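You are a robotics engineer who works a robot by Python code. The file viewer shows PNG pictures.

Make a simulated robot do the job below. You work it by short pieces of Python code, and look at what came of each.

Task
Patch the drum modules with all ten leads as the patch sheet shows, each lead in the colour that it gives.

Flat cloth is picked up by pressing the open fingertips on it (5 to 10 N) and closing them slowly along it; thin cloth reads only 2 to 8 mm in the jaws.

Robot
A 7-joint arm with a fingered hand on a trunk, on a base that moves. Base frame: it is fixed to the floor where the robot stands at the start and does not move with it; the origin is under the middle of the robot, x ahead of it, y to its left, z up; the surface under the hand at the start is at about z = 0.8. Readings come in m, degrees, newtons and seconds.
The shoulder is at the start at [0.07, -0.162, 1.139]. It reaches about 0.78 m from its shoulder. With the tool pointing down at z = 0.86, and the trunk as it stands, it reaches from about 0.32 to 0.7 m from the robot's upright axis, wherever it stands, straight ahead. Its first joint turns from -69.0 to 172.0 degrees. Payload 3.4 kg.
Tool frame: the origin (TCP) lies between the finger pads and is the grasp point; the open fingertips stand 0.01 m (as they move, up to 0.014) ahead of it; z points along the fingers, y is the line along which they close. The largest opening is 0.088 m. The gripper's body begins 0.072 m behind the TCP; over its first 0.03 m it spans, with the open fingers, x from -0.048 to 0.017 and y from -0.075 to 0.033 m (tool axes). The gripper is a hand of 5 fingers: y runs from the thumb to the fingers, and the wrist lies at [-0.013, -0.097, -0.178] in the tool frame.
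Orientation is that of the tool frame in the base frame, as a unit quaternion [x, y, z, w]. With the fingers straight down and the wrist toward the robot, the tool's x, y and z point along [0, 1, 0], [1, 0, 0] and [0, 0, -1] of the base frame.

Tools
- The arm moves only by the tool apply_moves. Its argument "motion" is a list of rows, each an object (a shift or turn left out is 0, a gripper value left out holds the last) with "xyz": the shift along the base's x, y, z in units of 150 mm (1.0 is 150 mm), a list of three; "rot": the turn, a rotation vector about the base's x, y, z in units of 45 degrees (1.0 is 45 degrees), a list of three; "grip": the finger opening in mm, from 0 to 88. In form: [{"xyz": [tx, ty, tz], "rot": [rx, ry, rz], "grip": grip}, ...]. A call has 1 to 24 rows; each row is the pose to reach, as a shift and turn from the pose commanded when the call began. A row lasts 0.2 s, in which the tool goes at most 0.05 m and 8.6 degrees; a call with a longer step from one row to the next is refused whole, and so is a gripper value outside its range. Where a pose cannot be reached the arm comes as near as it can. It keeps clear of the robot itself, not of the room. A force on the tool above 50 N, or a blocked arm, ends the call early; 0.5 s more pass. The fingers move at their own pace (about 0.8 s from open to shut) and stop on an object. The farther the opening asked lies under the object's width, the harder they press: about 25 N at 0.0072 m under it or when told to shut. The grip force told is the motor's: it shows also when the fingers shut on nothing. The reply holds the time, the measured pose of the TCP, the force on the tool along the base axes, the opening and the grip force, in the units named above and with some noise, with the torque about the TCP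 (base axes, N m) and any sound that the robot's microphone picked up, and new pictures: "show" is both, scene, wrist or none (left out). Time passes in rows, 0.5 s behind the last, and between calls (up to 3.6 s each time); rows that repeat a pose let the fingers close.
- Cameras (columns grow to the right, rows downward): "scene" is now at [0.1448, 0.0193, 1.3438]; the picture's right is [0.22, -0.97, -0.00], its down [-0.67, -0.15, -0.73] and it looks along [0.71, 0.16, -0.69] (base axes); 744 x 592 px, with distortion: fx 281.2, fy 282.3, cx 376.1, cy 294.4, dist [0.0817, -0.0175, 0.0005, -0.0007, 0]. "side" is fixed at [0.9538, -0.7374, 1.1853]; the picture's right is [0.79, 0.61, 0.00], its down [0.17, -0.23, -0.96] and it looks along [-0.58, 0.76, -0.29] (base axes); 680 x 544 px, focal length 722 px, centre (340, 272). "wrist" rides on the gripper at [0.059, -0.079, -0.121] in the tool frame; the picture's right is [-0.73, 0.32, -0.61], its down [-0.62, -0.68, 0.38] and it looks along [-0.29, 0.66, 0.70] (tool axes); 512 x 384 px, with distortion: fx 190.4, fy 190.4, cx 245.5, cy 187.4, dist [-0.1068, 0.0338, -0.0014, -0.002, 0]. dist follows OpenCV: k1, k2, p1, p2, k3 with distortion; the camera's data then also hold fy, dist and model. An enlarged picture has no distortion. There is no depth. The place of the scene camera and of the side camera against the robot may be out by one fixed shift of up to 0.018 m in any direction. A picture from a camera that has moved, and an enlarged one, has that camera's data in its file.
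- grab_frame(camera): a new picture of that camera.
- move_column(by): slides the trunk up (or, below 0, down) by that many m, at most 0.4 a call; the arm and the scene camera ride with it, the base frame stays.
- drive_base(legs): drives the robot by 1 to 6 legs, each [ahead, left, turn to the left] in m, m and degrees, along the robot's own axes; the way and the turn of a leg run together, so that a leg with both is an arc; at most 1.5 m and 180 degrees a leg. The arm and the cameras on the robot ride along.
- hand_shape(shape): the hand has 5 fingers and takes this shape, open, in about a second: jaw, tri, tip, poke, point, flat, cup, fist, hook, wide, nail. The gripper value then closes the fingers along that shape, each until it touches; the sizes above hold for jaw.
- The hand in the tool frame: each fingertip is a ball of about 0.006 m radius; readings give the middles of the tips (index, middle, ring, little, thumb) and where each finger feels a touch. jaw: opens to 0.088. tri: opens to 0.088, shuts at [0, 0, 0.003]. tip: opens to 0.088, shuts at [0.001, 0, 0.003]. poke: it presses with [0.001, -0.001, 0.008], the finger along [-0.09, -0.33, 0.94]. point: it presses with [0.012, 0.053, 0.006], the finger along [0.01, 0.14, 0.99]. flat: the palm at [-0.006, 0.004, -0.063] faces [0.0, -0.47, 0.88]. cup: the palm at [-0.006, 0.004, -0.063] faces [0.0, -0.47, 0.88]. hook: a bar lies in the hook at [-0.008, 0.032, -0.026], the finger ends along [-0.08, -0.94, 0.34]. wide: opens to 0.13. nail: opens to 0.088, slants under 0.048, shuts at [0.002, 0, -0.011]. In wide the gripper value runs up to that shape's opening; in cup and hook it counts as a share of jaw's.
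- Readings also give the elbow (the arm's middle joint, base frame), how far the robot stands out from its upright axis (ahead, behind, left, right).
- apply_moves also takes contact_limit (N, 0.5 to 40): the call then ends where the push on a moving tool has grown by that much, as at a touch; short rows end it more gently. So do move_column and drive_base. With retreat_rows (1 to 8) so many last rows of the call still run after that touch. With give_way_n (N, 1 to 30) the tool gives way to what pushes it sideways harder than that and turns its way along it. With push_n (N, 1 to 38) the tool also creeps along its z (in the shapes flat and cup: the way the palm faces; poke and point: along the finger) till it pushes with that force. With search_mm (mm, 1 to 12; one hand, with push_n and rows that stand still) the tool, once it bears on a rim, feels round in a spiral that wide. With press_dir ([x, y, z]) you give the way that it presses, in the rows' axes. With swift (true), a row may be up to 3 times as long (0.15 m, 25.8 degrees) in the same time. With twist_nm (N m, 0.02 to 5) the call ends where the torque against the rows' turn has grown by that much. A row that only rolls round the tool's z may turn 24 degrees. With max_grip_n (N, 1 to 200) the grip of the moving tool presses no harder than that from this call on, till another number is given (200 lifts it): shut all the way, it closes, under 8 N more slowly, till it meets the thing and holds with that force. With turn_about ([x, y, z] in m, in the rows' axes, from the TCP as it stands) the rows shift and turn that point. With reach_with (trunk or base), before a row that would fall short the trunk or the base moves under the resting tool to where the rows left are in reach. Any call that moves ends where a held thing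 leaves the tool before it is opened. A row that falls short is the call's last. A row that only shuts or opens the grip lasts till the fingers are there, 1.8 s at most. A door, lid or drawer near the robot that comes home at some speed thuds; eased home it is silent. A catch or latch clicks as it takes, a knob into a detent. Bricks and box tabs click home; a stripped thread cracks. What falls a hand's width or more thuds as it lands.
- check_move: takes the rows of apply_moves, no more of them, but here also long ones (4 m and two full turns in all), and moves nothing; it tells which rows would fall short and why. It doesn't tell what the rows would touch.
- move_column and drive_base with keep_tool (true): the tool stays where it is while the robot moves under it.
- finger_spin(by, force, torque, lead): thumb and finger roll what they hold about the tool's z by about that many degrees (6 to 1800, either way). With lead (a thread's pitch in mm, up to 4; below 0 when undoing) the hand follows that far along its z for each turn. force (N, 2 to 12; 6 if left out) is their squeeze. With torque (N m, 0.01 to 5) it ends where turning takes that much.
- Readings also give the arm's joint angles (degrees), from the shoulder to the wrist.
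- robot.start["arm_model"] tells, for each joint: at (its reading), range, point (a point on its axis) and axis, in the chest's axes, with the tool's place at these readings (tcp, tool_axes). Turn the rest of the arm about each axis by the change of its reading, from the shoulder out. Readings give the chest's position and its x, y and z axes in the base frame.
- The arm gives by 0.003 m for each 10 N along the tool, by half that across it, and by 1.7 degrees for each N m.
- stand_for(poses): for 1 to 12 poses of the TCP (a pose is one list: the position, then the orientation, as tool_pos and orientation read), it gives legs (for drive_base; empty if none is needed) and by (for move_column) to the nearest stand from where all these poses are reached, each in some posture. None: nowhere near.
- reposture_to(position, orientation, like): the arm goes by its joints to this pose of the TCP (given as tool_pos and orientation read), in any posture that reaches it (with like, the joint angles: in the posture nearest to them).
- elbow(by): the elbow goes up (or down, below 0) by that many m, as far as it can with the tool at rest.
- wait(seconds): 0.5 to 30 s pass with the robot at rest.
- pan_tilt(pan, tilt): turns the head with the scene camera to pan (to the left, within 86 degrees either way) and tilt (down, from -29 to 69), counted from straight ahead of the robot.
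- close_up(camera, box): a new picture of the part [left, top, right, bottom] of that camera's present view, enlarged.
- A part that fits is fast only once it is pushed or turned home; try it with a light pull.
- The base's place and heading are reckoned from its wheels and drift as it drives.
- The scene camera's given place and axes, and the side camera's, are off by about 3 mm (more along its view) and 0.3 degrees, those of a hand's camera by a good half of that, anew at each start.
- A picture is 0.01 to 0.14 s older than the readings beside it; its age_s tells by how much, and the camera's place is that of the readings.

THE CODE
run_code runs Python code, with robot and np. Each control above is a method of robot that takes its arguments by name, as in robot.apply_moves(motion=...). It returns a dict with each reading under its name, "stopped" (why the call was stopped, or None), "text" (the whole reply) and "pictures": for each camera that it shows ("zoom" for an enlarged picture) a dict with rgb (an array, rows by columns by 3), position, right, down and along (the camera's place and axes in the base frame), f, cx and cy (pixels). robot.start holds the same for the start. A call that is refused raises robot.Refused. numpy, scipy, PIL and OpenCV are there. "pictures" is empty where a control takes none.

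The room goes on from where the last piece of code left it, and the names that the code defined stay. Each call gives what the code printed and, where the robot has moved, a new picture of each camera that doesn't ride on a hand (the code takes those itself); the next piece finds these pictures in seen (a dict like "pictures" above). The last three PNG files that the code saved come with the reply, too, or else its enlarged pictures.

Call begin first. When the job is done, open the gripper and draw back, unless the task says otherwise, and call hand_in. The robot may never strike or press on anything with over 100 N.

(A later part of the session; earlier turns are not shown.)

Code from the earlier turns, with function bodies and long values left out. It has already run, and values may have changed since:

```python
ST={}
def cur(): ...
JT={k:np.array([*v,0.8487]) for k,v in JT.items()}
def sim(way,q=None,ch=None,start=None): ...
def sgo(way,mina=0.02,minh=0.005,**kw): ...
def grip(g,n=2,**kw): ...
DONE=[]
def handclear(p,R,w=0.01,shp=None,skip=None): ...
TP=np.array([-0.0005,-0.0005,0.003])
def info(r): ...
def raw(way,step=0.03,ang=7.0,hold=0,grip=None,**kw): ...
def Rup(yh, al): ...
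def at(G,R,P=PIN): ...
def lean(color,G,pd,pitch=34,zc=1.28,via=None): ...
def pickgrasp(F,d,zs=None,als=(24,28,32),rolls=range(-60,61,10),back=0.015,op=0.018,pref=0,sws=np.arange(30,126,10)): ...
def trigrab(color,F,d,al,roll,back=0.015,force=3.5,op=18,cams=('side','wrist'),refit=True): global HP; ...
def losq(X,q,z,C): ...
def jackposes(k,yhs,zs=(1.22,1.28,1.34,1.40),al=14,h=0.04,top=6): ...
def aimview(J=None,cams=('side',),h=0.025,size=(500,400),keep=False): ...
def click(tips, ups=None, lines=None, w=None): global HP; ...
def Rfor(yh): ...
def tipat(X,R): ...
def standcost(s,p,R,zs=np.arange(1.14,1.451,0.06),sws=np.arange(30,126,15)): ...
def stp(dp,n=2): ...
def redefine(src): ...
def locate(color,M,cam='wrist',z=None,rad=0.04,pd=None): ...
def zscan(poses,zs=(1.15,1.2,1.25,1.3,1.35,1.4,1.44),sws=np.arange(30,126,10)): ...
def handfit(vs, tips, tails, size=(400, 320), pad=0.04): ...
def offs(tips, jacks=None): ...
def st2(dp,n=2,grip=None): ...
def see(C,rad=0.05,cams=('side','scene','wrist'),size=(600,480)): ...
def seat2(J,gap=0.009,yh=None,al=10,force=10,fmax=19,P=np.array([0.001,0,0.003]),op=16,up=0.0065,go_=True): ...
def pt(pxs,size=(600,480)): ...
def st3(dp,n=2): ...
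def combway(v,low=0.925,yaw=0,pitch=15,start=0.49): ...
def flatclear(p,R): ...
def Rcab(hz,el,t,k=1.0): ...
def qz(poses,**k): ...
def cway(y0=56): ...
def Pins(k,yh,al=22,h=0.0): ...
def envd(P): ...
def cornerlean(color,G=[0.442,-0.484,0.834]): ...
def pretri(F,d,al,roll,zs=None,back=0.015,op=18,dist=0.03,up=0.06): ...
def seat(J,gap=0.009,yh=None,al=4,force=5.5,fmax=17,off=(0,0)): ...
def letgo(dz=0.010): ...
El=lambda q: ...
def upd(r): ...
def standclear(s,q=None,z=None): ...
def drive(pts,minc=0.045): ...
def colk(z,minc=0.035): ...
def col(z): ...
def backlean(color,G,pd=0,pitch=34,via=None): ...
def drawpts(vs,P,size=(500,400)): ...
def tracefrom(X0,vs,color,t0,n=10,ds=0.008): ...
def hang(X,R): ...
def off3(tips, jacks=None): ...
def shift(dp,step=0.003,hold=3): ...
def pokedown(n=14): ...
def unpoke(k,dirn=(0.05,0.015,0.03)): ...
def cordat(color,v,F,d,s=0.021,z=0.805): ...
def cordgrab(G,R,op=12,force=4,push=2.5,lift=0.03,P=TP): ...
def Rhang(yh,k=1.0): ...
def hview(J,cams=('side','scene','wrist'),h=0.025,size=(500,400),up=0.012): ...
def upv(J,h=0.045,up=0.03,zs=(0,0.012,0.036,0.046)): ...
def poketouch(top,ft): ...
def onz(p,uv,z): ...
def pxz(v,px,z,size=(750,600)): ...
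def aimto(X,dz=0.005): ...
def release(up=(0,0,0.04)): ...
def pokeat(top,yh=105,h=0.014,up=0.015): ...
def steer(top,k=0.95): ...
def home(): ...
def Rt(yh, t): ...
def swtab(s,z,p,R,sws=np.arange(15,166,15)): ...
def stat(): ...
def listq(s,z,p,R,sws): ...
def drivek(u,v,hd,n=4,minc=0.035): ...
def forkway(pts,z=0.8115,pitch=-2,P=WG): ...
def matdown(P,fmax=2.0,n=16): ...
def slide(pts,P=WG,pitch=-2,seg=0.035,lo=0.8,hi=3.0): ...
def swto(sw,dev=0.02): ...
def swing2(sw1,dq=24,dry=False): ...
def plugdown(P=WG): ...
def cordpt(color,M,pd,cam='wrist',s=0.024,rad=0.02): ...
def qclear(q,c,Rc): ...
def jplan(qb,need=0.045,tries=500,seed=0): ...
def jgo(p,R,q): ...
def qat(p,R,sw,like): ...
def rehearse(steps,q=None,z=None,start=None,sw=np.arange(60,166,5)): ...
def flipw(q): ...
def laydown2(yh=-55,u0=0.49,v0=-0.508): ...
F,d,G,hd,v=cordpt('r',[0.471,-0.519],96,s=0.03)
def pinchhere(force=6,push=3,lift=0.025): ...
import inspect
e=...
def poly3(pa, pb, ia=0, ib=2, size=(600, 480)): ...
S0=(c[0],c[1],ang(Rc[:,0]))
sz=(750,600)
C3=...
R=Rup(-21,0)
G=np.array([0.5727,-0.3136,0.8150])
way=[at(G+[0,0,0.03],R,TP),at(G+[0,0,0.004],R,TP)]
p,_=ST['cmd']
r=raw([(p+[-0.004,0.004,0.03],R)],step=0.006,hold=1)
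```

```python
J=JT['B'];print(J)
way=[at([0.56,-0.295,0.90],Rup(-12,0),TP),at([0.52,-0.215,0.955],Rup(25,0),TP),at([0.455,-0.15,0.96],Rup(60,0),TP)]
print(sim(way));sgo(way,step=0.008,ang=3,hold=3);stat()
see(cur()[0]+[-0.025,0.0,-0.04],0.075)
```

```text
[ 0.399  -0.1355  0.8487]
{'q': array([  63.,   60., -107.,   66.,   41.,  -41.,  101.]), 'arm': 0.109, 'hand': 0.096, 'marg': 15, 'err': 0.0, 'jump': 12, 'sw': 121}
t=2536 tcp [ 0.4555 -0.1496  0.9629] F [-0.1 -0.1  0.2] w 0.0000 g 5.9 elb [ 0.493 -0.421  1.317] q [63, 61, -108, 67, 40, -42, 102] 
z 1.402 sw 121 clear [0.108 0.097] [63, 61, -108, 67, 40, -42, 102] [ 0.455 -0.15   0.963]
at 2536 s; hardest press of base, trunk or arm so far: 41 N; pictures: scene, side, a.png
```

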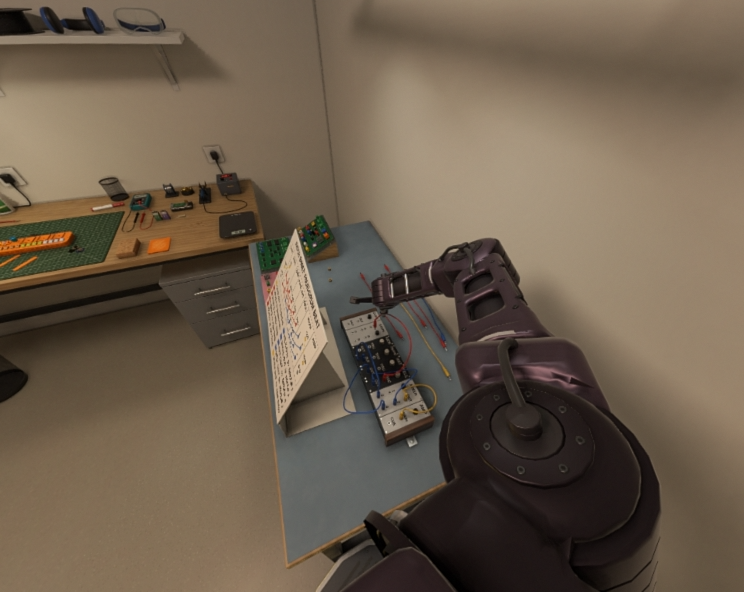

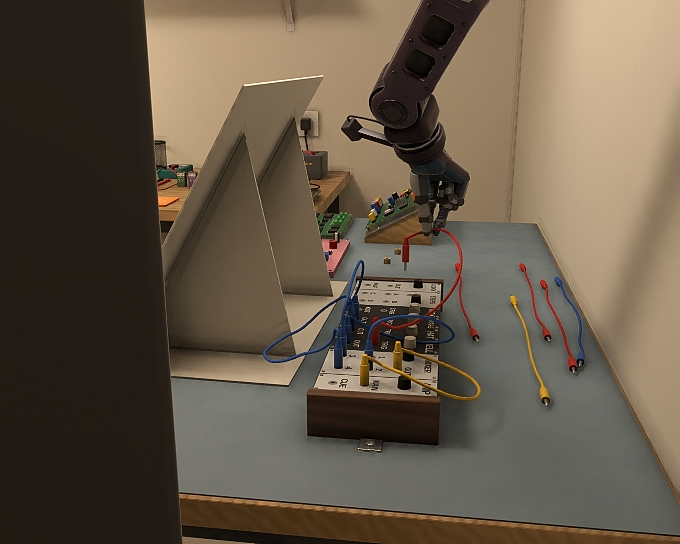

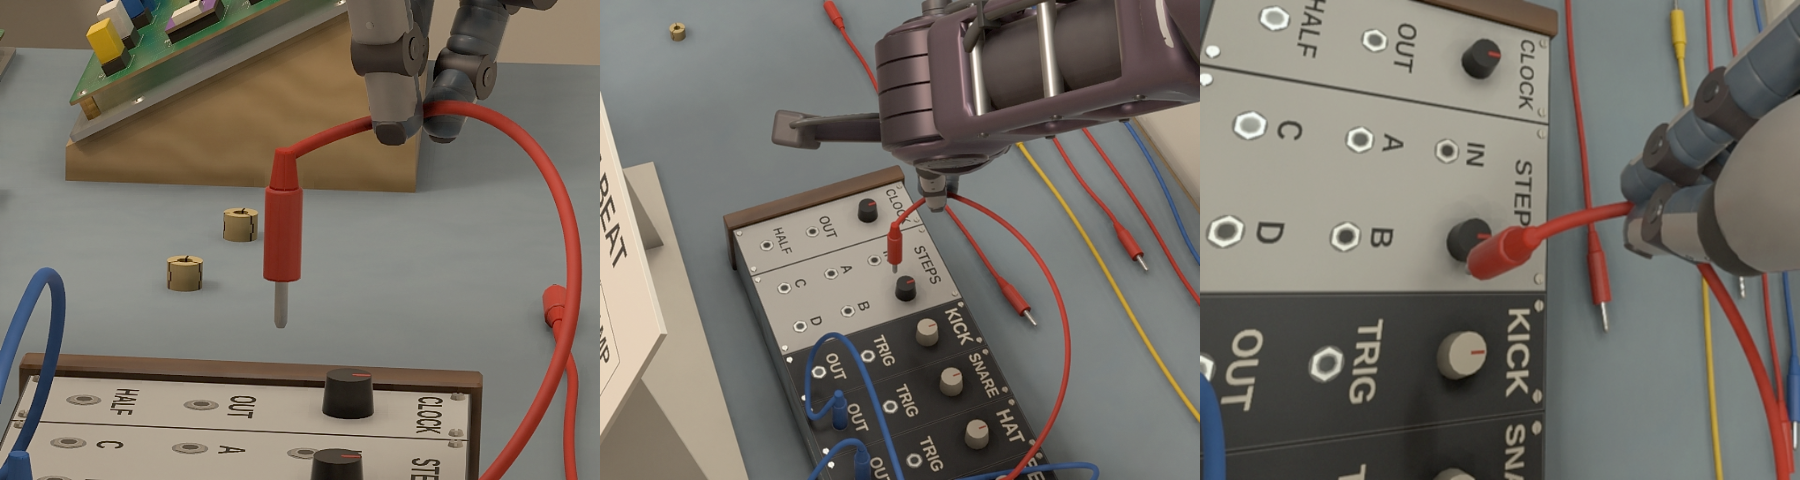

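```python
X,res=pt([(281,326),(895,272),None]);print(X,res)
aimto(X,0.006);hview(J,h=0.018)
```

```text
[ 0.4261 -0.1553  0.9008] [0.1 0.1]
side [247 358] scene [254 300] wrist [193 228]
at 2541 s; hardest press of base, trunk or arm so far: 41 N; pictures: scene, side, a.png
```

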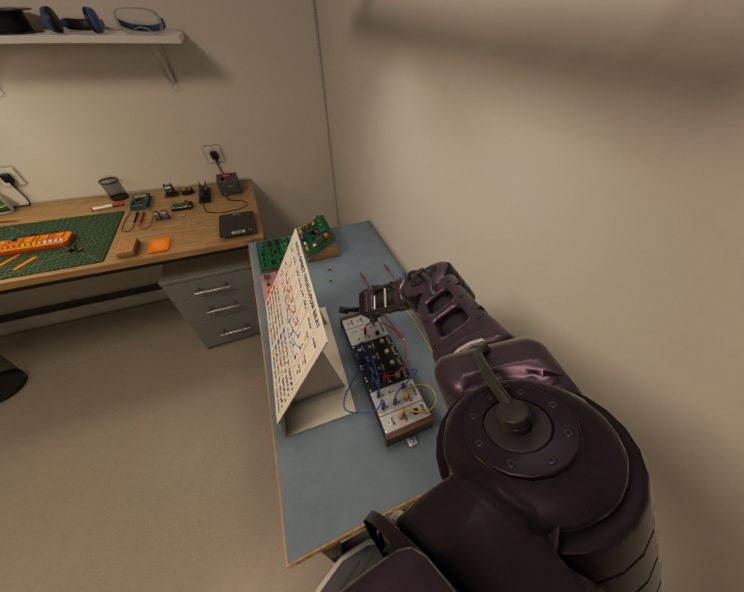

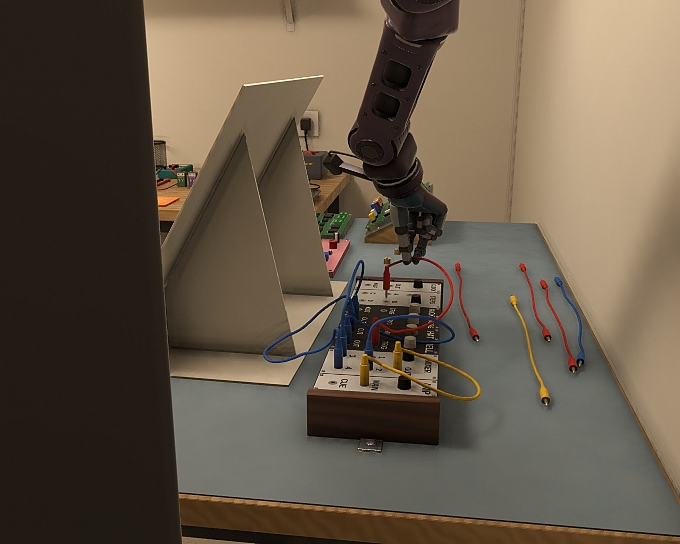

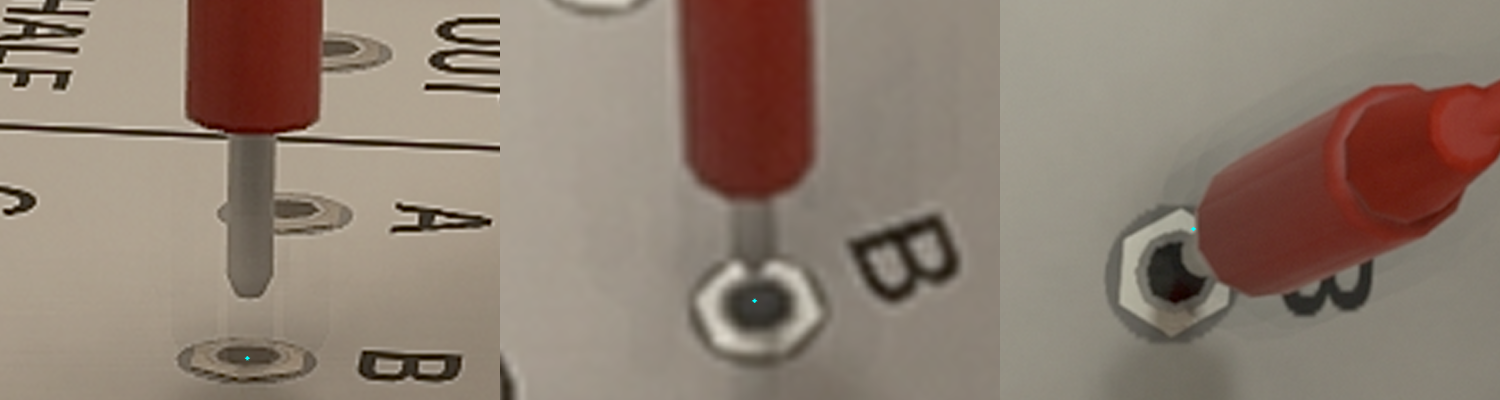

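```python
d=off3([(250,295),(254,273),(197,257)],[(247,358),(258,305),(175,271)])
shift([-d[0],-d[1],0],step=0.001);r=shift([0,0,-d[2]-0.004],step=0.001);info(r);upv(J)
```

```text
tip - jack [-0.   0.   4.6] [0.3 0.5 0.2]
w 0.0000 g 5.8 F [-0.3  0.7 -0.1] tips [[6.9, 2.1, 2.9], [-6.8, 3.6, 5.9], [-0.7, -7.4, 3.6]] touch [None, None, None]  
side [247 358] scene [254 300] wrist [192 228]
at 2545 s; hardest press of base, trunk or arm so far: 41 N; pictures: scene, side, a.png
```

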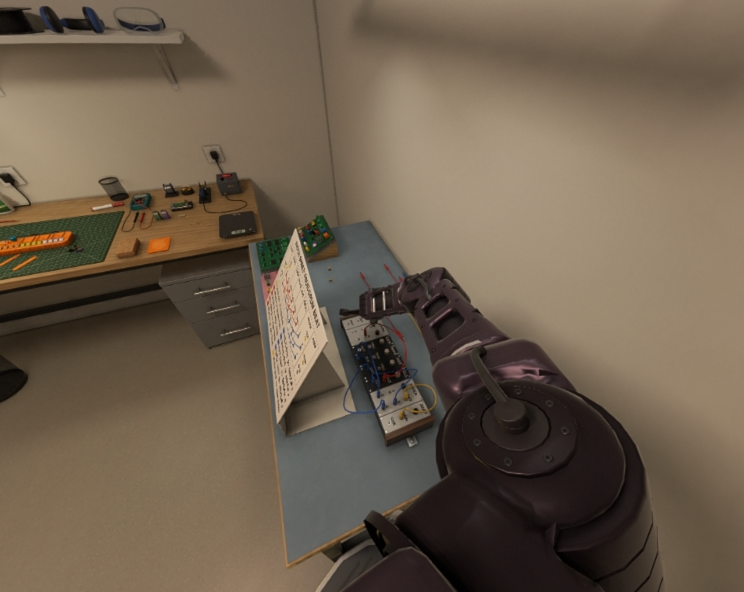

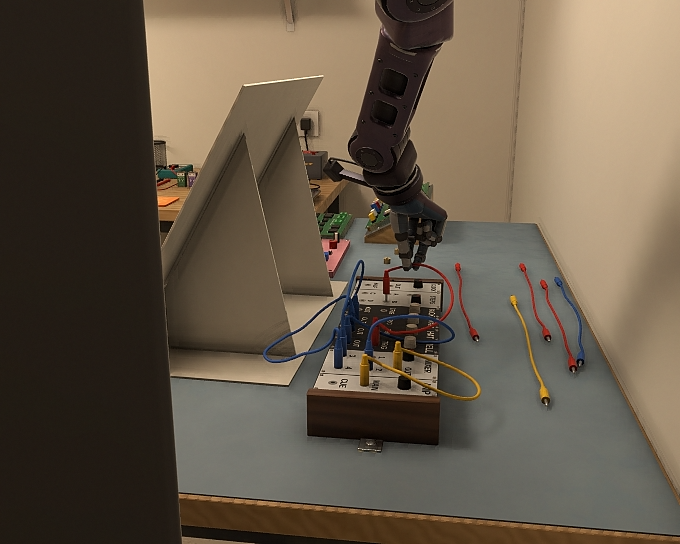

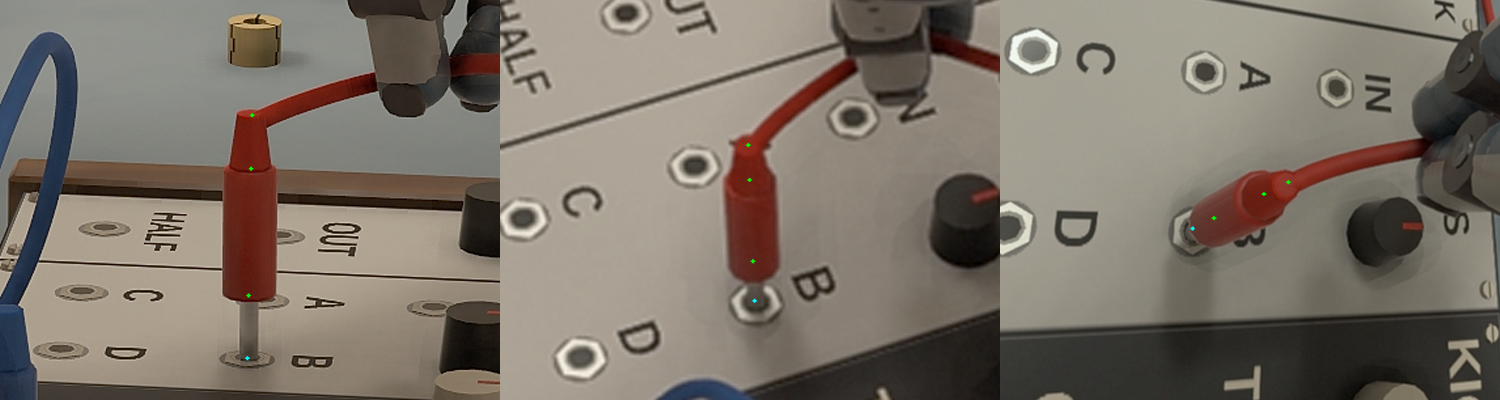

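```python
shift([0,0,-0.003],step=0.001,hold=1);release();upv(J)
```

```text
w 0.0091 g 0.1 F [-0.7 -0.2 -0.4] tips [[7.7, 10.9, 4.1], [-7.4, 11.1, 2.5], [0.2, -10.6, 2.4]] touch [None, None, None]  
side [247 358] scene [254 300] wrist [199 225]
at 2550 s; hardest press of base, trunk or arm so far: 41 N; pictures: scene, side, a.png
```

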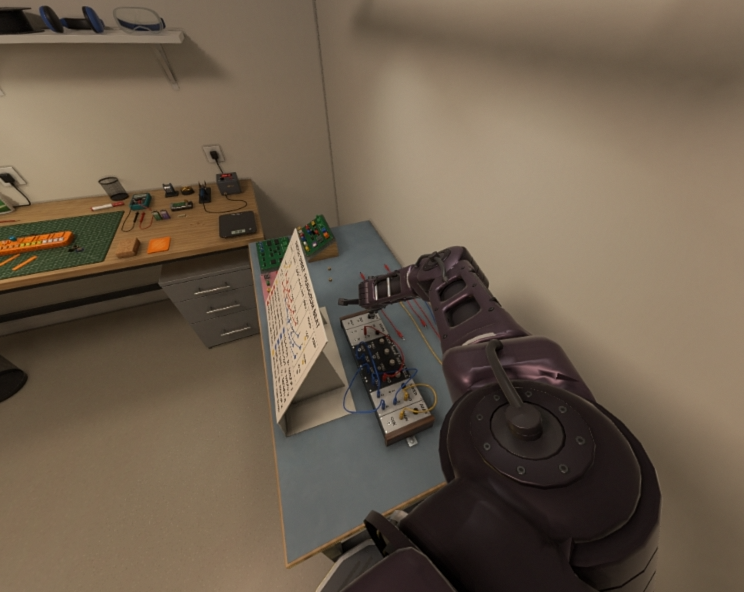

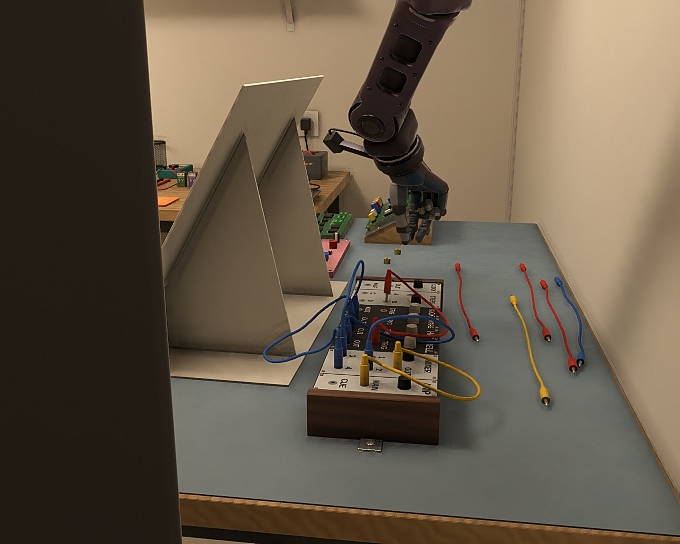

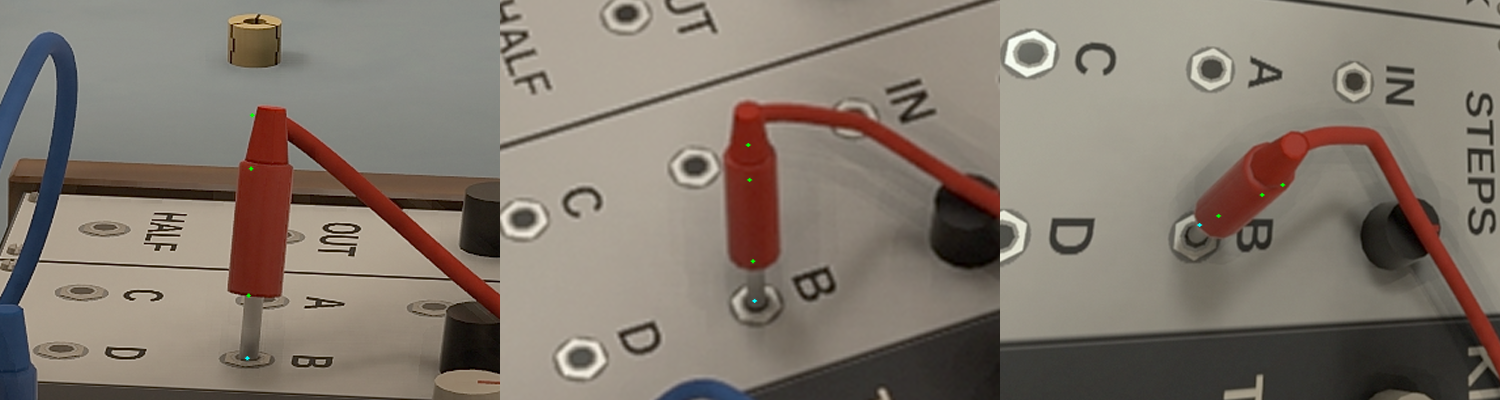

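```python
top=off3([(271,108),(248,109),(294,147)],[(247,358),(256,303),(195,236)])
pokeat(top,yh=95);stat()
```

```text
tip - jack [ 2.8  8.7 45. ] [0.1 0.3 0.2]
{'q': array([ 34.,  52., -74.,  49., -56., -13., 153.]), 'arm': 0.09, 'hand': 0.081, 'marg': 19, 'err': 0.0, 'jump': 21, 'sw': 109}
t=2562 tcp [ 0.4059 -0.1291  0.9082] F [ 0.5  0.4 -0.2] w 0.0000 g 0.0 elb [ 0.482 -0.463  1.226] q [32, 52, -70, 49, -58, -13, 152] 
side [246 384] scene [255 317] wrist [156 290] 
z 1.402 sw 107 clear [0.143 0.094] [32, 52, -70, 49, -58, -13, 152] [ 0.406 -0.129  0.908]
at 2562 s; hardest press of base, trunk or arm so far: 41 N; pictures: scene, side, a.png
```

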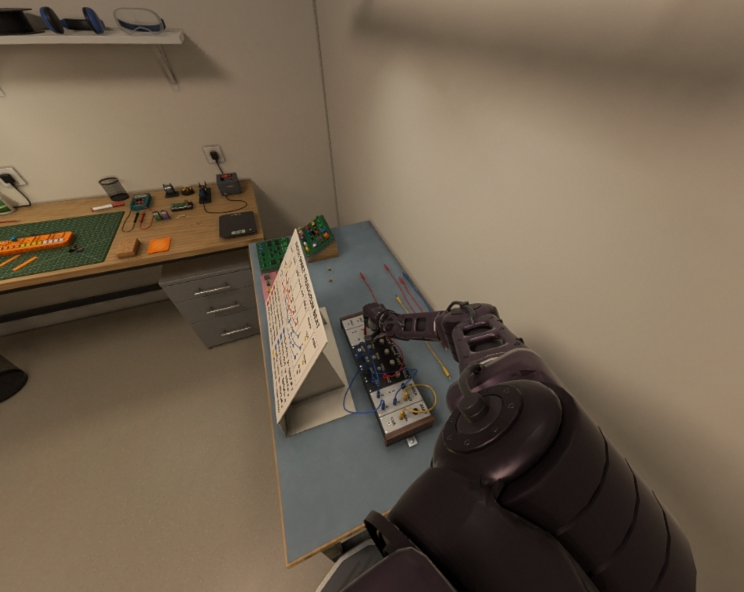

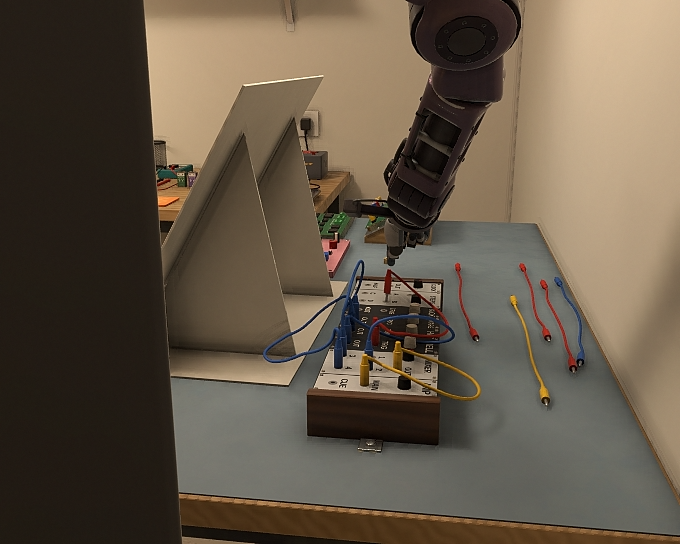

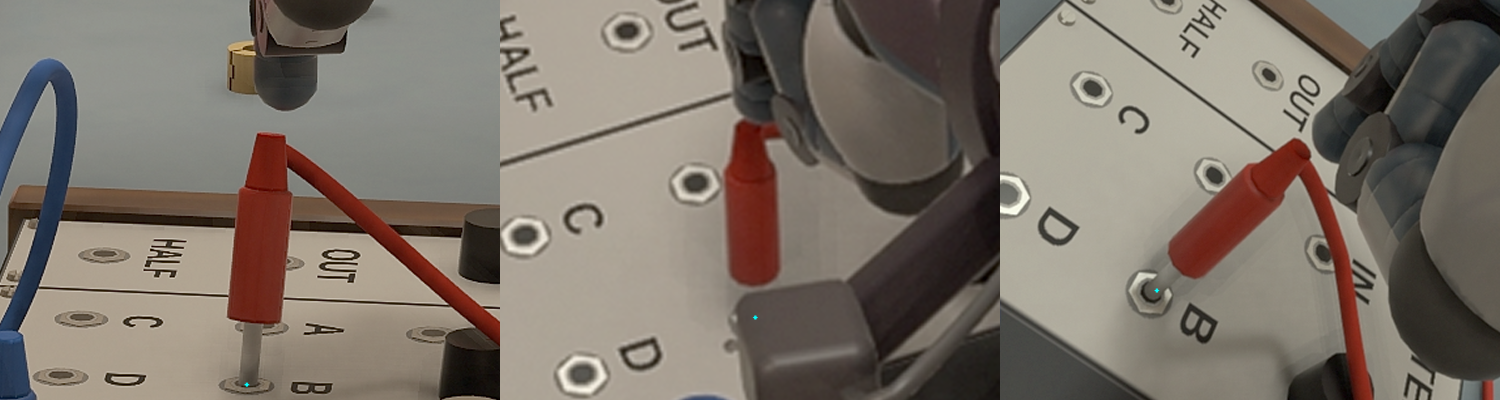

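```python
jk=[(246,384),(257,320),(149,293)]
top=off3([(270,134),(248,127),(302,148)],jk);ft=off3([(286,80),(262,95),(342,133)],jk)
ok=poketouch(top,ft);print(ok)
if ok: steer(top,0.9)
upv(J)
```

```text
tip - jack [ 2.9  9.3 45. ] [0.2 0.2 0.4]
tip - jack [ 5.3  7.  55.6] [0.3 0.4 0.1]
ft [ 1.   5.2 58.6] F [-0.3 -0.1 -0.4] None 
ft [-0.8  6.4 54. ] F [ 0.3 -0.1 -0.2] None 
ft [ 2.1  7.  53.2] F [ 0.1 -0.4  0.4] None 
ft [ 3.   6.3 52.8] F [-0.1  0.2  0.1] None 
ft [ 2.4  6.1 52.3] F [-0. -0.  0.] None 
ft [ 1.4  7.  51.8] F [-0.5  0.6  0.3] None 
ft [ 2.1  9.1 50.7] F [0.  0.3 1.2] [ 0.8 -0.8 -4.7] 
ft [ 2.3 10.4 48.9] F [0.1 0.2 1.3] [-0.6 -1.1 -4. ] 
ft [ 1.5 10.9 48.3] F [0.7 0.4 2.5] [-0.3 -1.5 -2.3] 
True
ft [ 2.5 10.6 48.8] F [0.2 0.6 2.9] [-0.9 -1.5 -5. ] 
ft [ 1.   8.9 51.3] F [-0.   0.5  1.8] [-1.3  0.  -5.8] 
ft [ 0.5  5.6 51.9] F [-0.1  0.8  3.8] [-1.2 -0.4 -5.3] 
ft [-1.7  2.5 50.1] F [0.4 0.3 1.8] [ 0.  -0.  -4.2] 
side [247 358] scene [254 300] wrist [165 278]
at 2574 s; hardest press of base, trunk or arm so far: 41 N; pictures: scene, side, a.png
```

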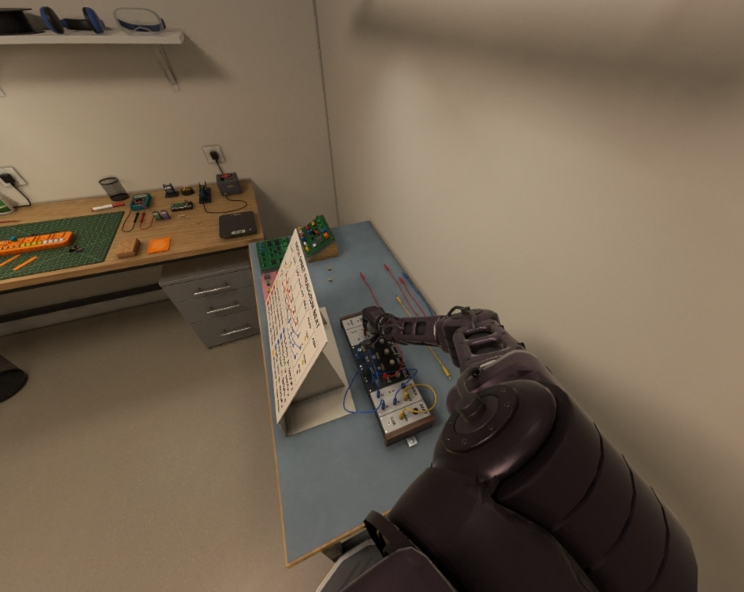

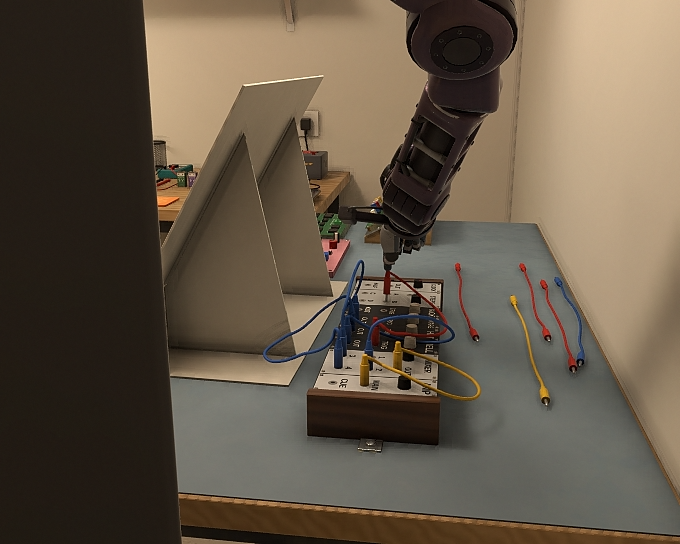

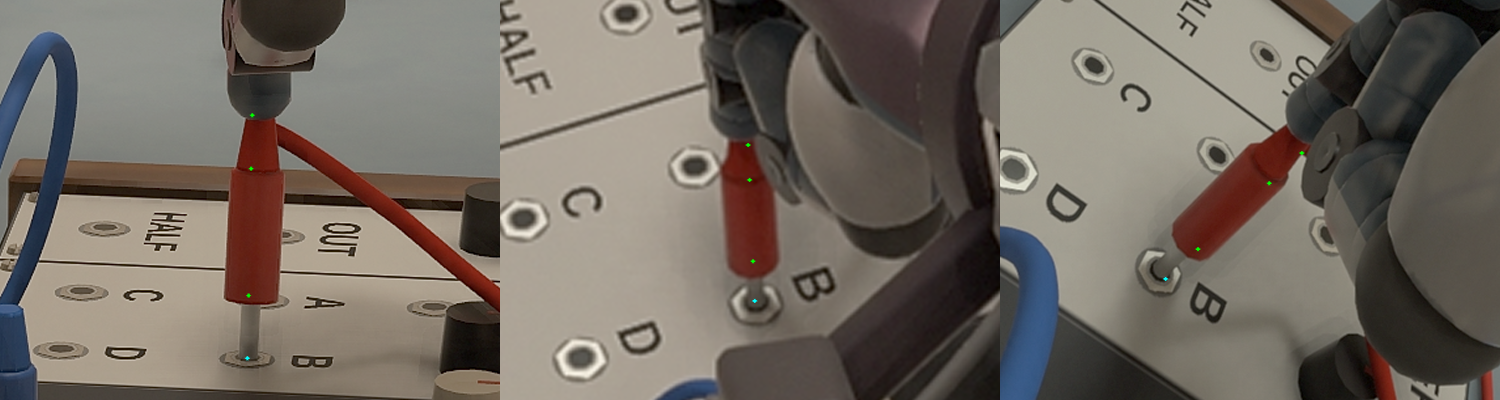

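```python
st3([-0.6,-1.5,0]);st3([-0.5,-1.3,0]);ok=pokedown();print(ok)
if ok: home()
upv(J)
```

```text
ft [-0.5  3.  50.1] F [-0.1  0.3  1.9] [-0.3 -1.  -4.5] 
ft [-1.8  0.9 50.8] F [-0.2  0.3  2. ] [-0.6 -0.5 -4.6] 
ft [-1.6  3.8 49.5] F [0.4 0.5 3.3] [-1.3 -1.4 -4.2] 
ft [-0.4  2.7 48.5] F [ 0.3 -0.2  4.9] [-0.1 -1.3 -3.9] 
ft [-0.4  2.1 46.1] F [ 0.2 -0.   5.1] [ 0.7 -0.7 -4.5] 
ft [-2.3  0.7 45.6] F [-0.  -0.6  4.9] [-0.   0.2 -2.3] 
ft [-1.6  0.8 45.3] F [-0.5 -0.9  7.7] [-0.2  0.2 -2.6] 
ft [-1.6  0.7 44.5] F [ 0.  -1.3  9.2] [ 0.5  0.1 -2.3] 
ft [ 0.3 -0.1 44.9] F [ 0.2 -1.  11.6] [-0.8  0.2 -3.7] 
ft [ 0.7  2.  44.8] F [-0.1 -0.6 15.8] [-1.3  0.3 -3.8] 
ft [ 0.6  2.1 44.6] F [-0.3 -1.2 17.7] [-0.9  1.3 -2.6] 
ft [-1.   2.9 45. ] F [ 0.2 -1.4 19.4] [ 0.7 -0.2 -3.3] 
False
side [247 358] scene [254 301] wrist [163 283]
at 2585 s; hardest press of base, trunk or arm so far: 41 N; pictures: scene, side, a.png
```

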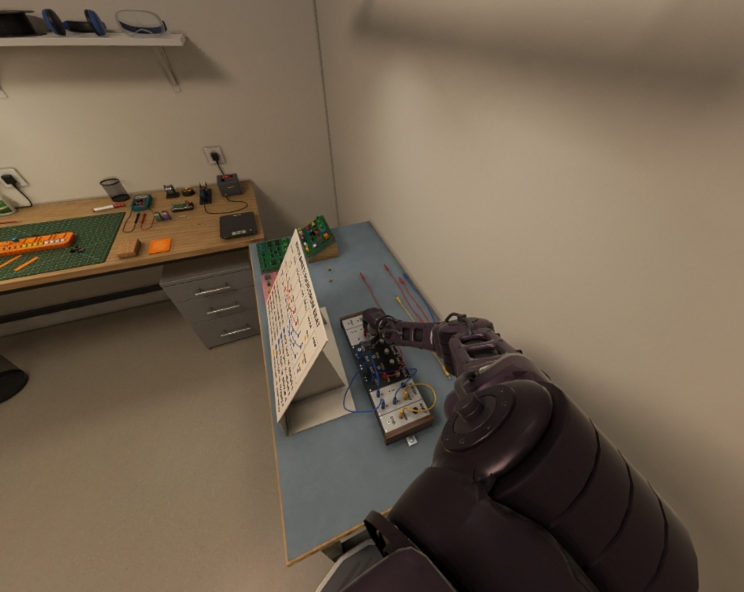

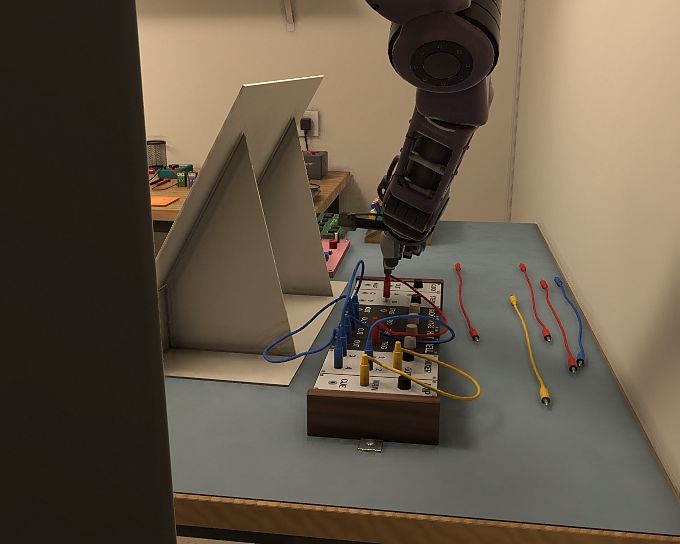

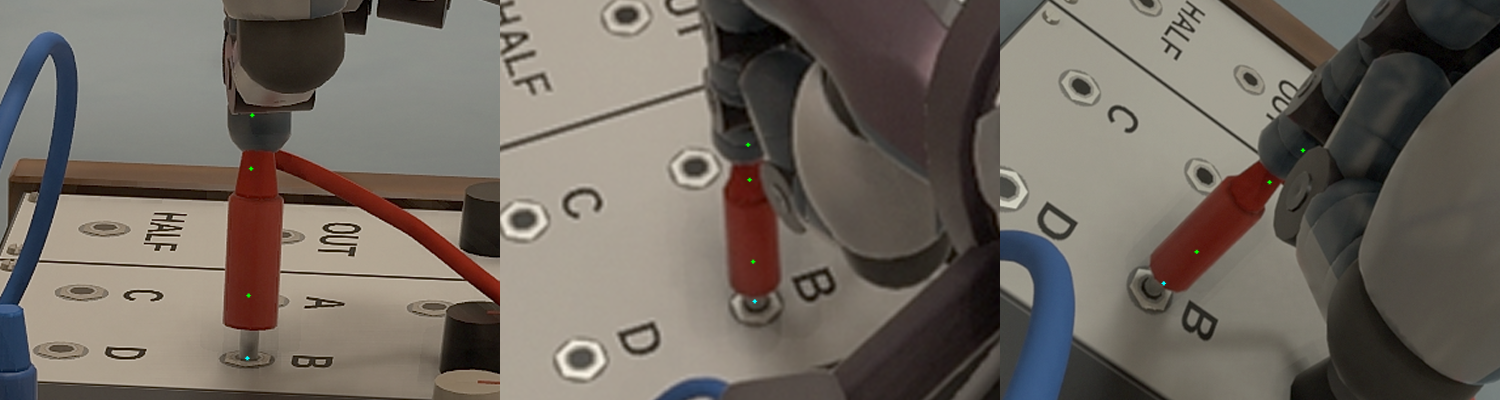

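```python
st3([0,0,3]);st3([0,0,2]);st3([-0.6,-1.3,0]);st3([-0.5,-1.3,0]);ok=pokedown(8);print(ok)
if ok: home()
upv(J)
```

```text
ft [-0.5  1.6 42.9] F [-0.3 -0.6 16.6] [ 0.1  0.7 -3. ] 
ft [ 0.3  1.7 43.8] F [-0.1 -0.9 11.8] [ 0.4 -0.  -2.8] 
ft [-1.4  0.7 43.8] F [-0.4 -0.6 10.7] [ 0.4  0.1 -2.5] 
ft [-2.3 -0.8 43.2] F [-0.  -0.2  8.5] [-0.4  0.8 -3.1] 
ft [-1.9 -0.6 42. ] F [ 0.  -0.4 10.5] [ 0.7 -0.3 -2.9] 
ft [-1.  -1.  40.4] F [ 0.1 -0.4  7.2] [-1.1 -1.2 -4.7] snap
True
ft [-1.1 -0.3 39.5] F [ 0.2 -0.3  7.4] [-1.2  0.6 -4.6] 
ft [-0.8  0.1 39.3] F [-0.2 -0.4  9.6] [-0.5 -2.2 -3.6] 
ft [-1.6  0.5 37.7] F [ 0.1 -0.7 11.7] [-0.7 -1.2 -3.4] 
side [247 358] scene [254 301] wrist [161 283]
at 2593 s; hardest press of base, trunk or arm so far: 41 N; pictures: scene, side, a.png
```

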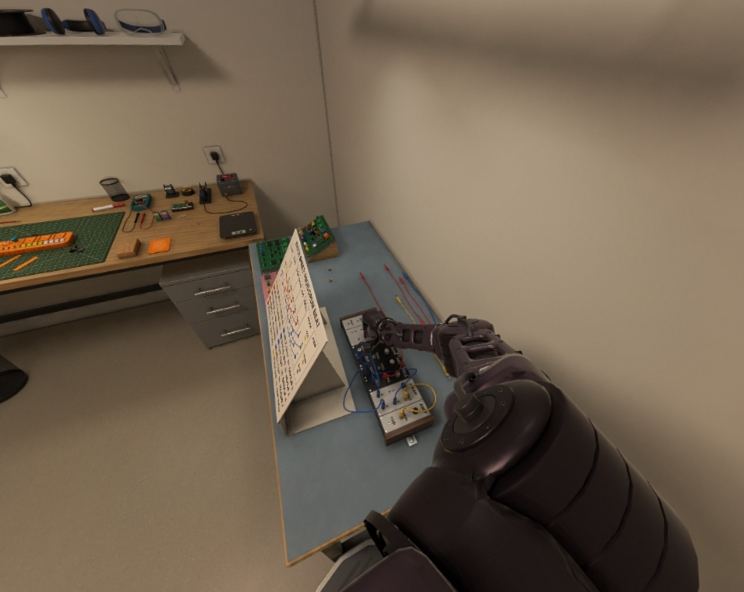

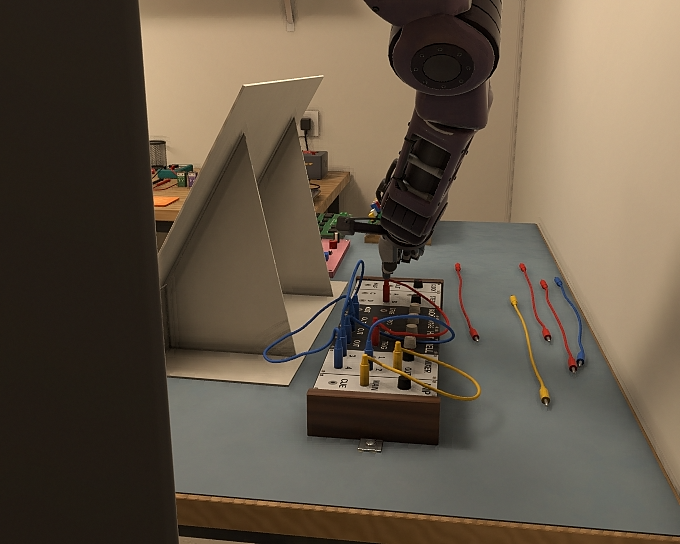

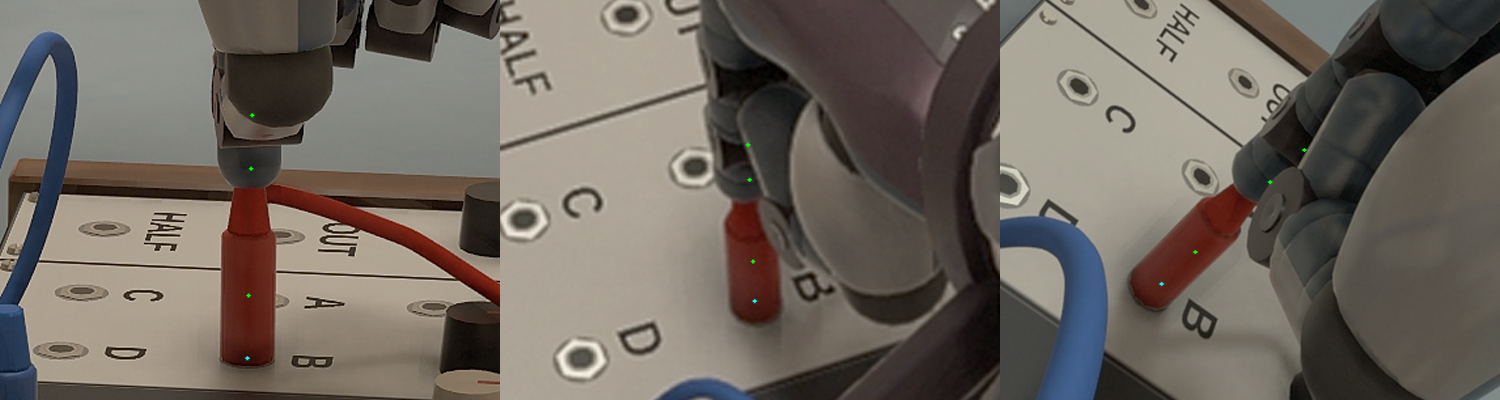

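```python
unpoke('B',(0.04,0.0,0.035));stat();print(DONE)
see([0.53,-0.17,0.82],0.21,cams=('side','scene'),size=(900,720))
```

```text
t=2600 tcp [ 0.4568 -0.14    0.9895] F [0.1 0.4 0.2] w 0.0000 g 0.1 elb [ 0.548 -0.475  1.298] q [34, 70, -75, 70, -35, -14, 136] 
z 1.402 sw 116 clear [0.096 0.154] [34, 70, -75, 70, -35, -14, 136] [ 0.457 -0.14   0.989]
['M4', 'H_O', 'M3', 'S_O', 'M2', 'B_O', 'M_O', 'MAIN', 'B_T', 'B']
at 2600 s; hardest press of base, trunk or arm so far: 41 N; pictures: scene, side, a.png
```

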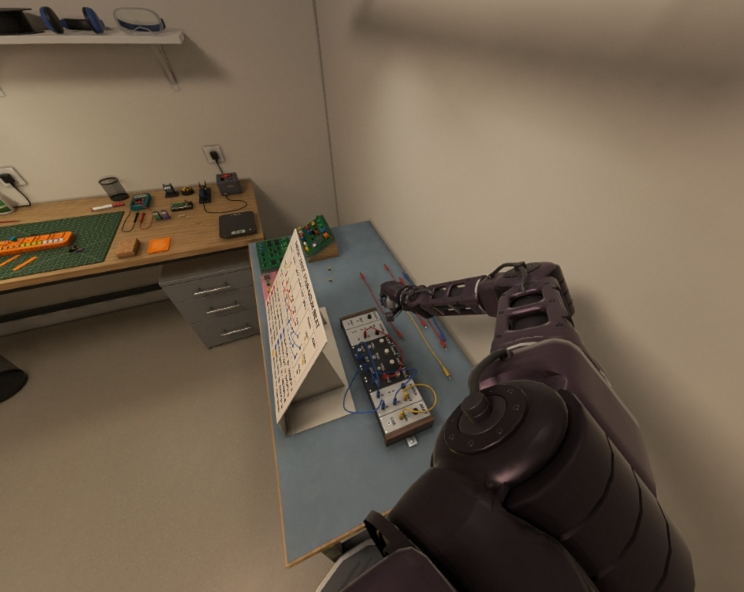

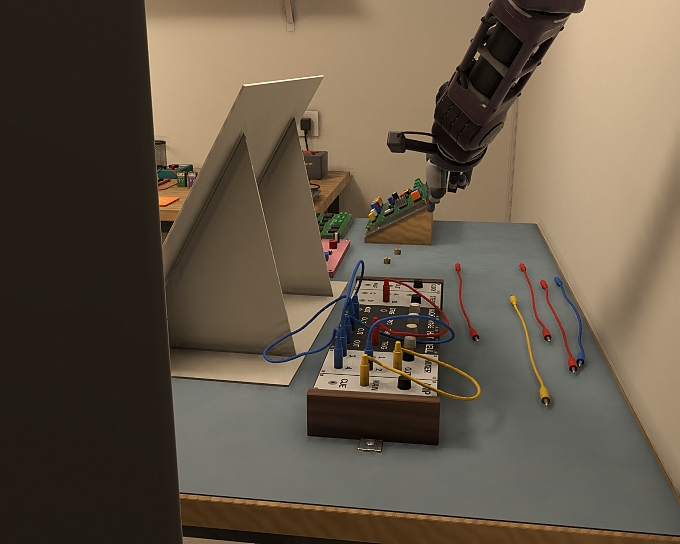

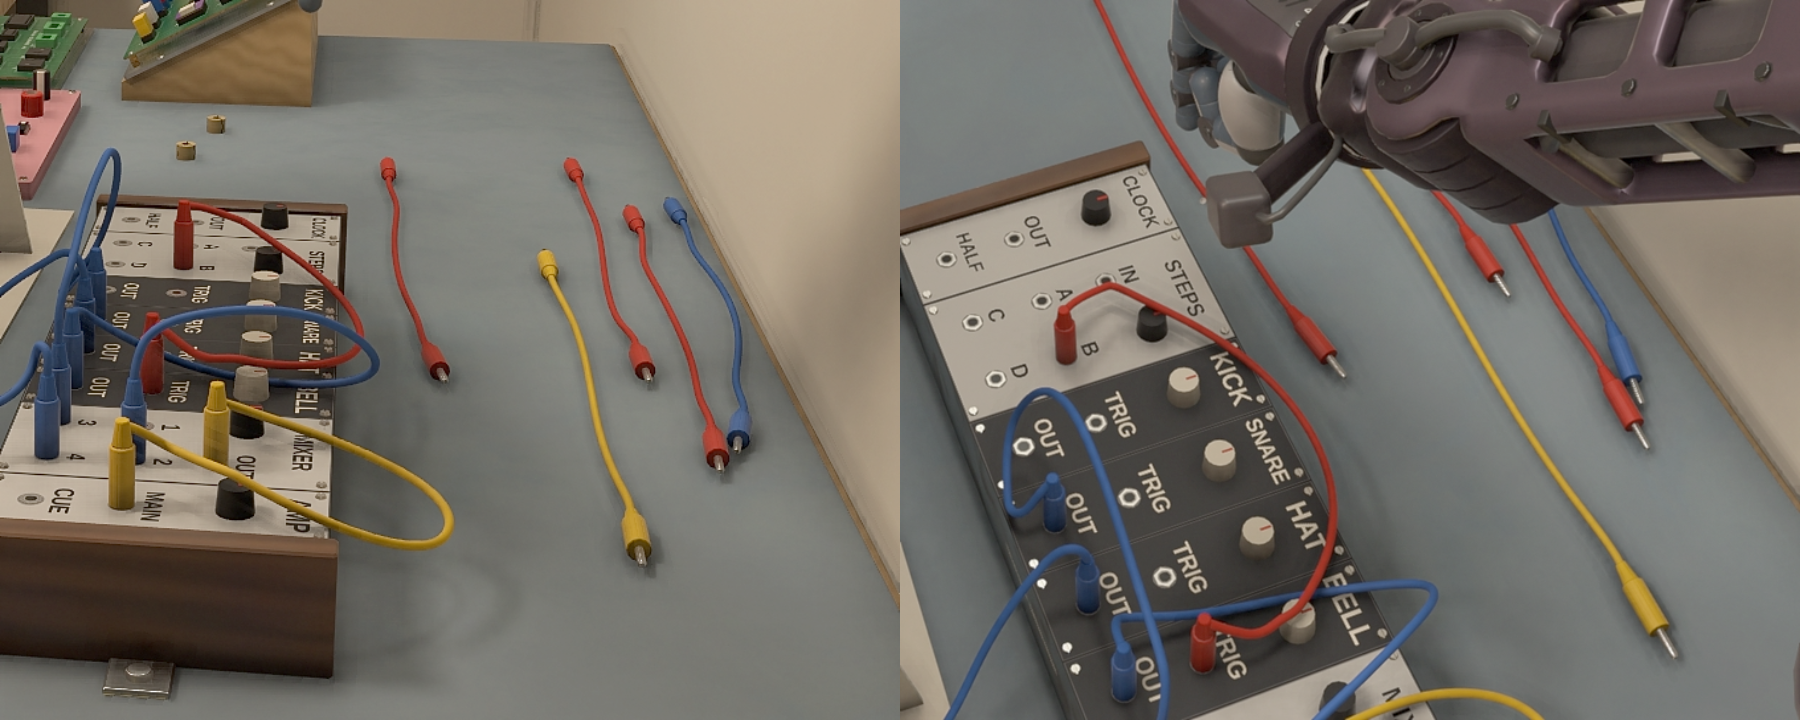

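```python
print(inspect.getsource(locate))
F,d,e,v=locate('r',[0.523,-0.142,0.807],'scene',pd=[0,-1,0],rad=0.025);print(F,d,e)
print('sw   ',' '.join('%6d'%s for s in np.arange(15,166,15)))
for (u,v_,yh) in [(0.522,-0.115,100),(0.54,-0.22,100),(0.543,-0.33,100)]:
    p_,R_=forkway([(u,v_,yh)])[0];print((u,v_),yh,handclear(p_,R_,0.13,'wide'))
    for z in (1.2,1.28,1.34,1.4,1.44): print(z,swtab(S0,z,p_,R_))
```

```text
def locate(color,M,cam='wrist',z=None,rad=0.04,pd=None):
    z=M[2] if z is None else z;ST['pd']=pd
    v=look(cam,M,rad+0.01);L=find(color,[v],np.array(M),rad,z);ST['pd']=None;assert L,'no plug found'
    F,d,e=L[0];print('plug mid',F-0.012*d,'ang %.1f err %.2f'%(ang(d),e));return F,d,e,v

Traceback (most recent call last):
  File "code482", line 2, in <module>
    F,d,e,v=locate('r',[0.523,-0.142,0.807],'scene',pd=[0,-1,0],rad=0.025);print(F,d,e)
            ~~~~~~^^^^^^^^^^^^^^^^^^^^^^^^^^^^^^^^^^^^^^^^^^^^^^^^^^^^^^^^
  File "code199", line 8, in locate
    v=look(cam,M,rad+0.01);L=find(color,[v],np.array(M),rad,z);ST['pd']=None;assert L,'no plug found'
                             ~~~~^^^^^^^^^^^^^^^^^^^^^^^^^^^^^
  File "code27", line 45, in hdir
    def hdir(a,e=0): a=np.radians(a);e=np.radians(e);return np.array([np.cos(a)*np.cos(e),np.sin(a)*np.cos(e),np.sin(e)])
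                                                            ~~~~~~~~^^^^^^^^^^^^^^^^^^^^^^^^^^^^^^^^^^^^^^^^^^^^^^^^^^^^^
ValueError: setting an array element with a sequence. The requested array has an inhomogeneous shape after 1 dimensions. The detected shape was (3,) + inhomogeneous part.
at 2600 s; hardest press of base, trunk or arm so far: 41 N; pictures: 3618_zoom.png
```

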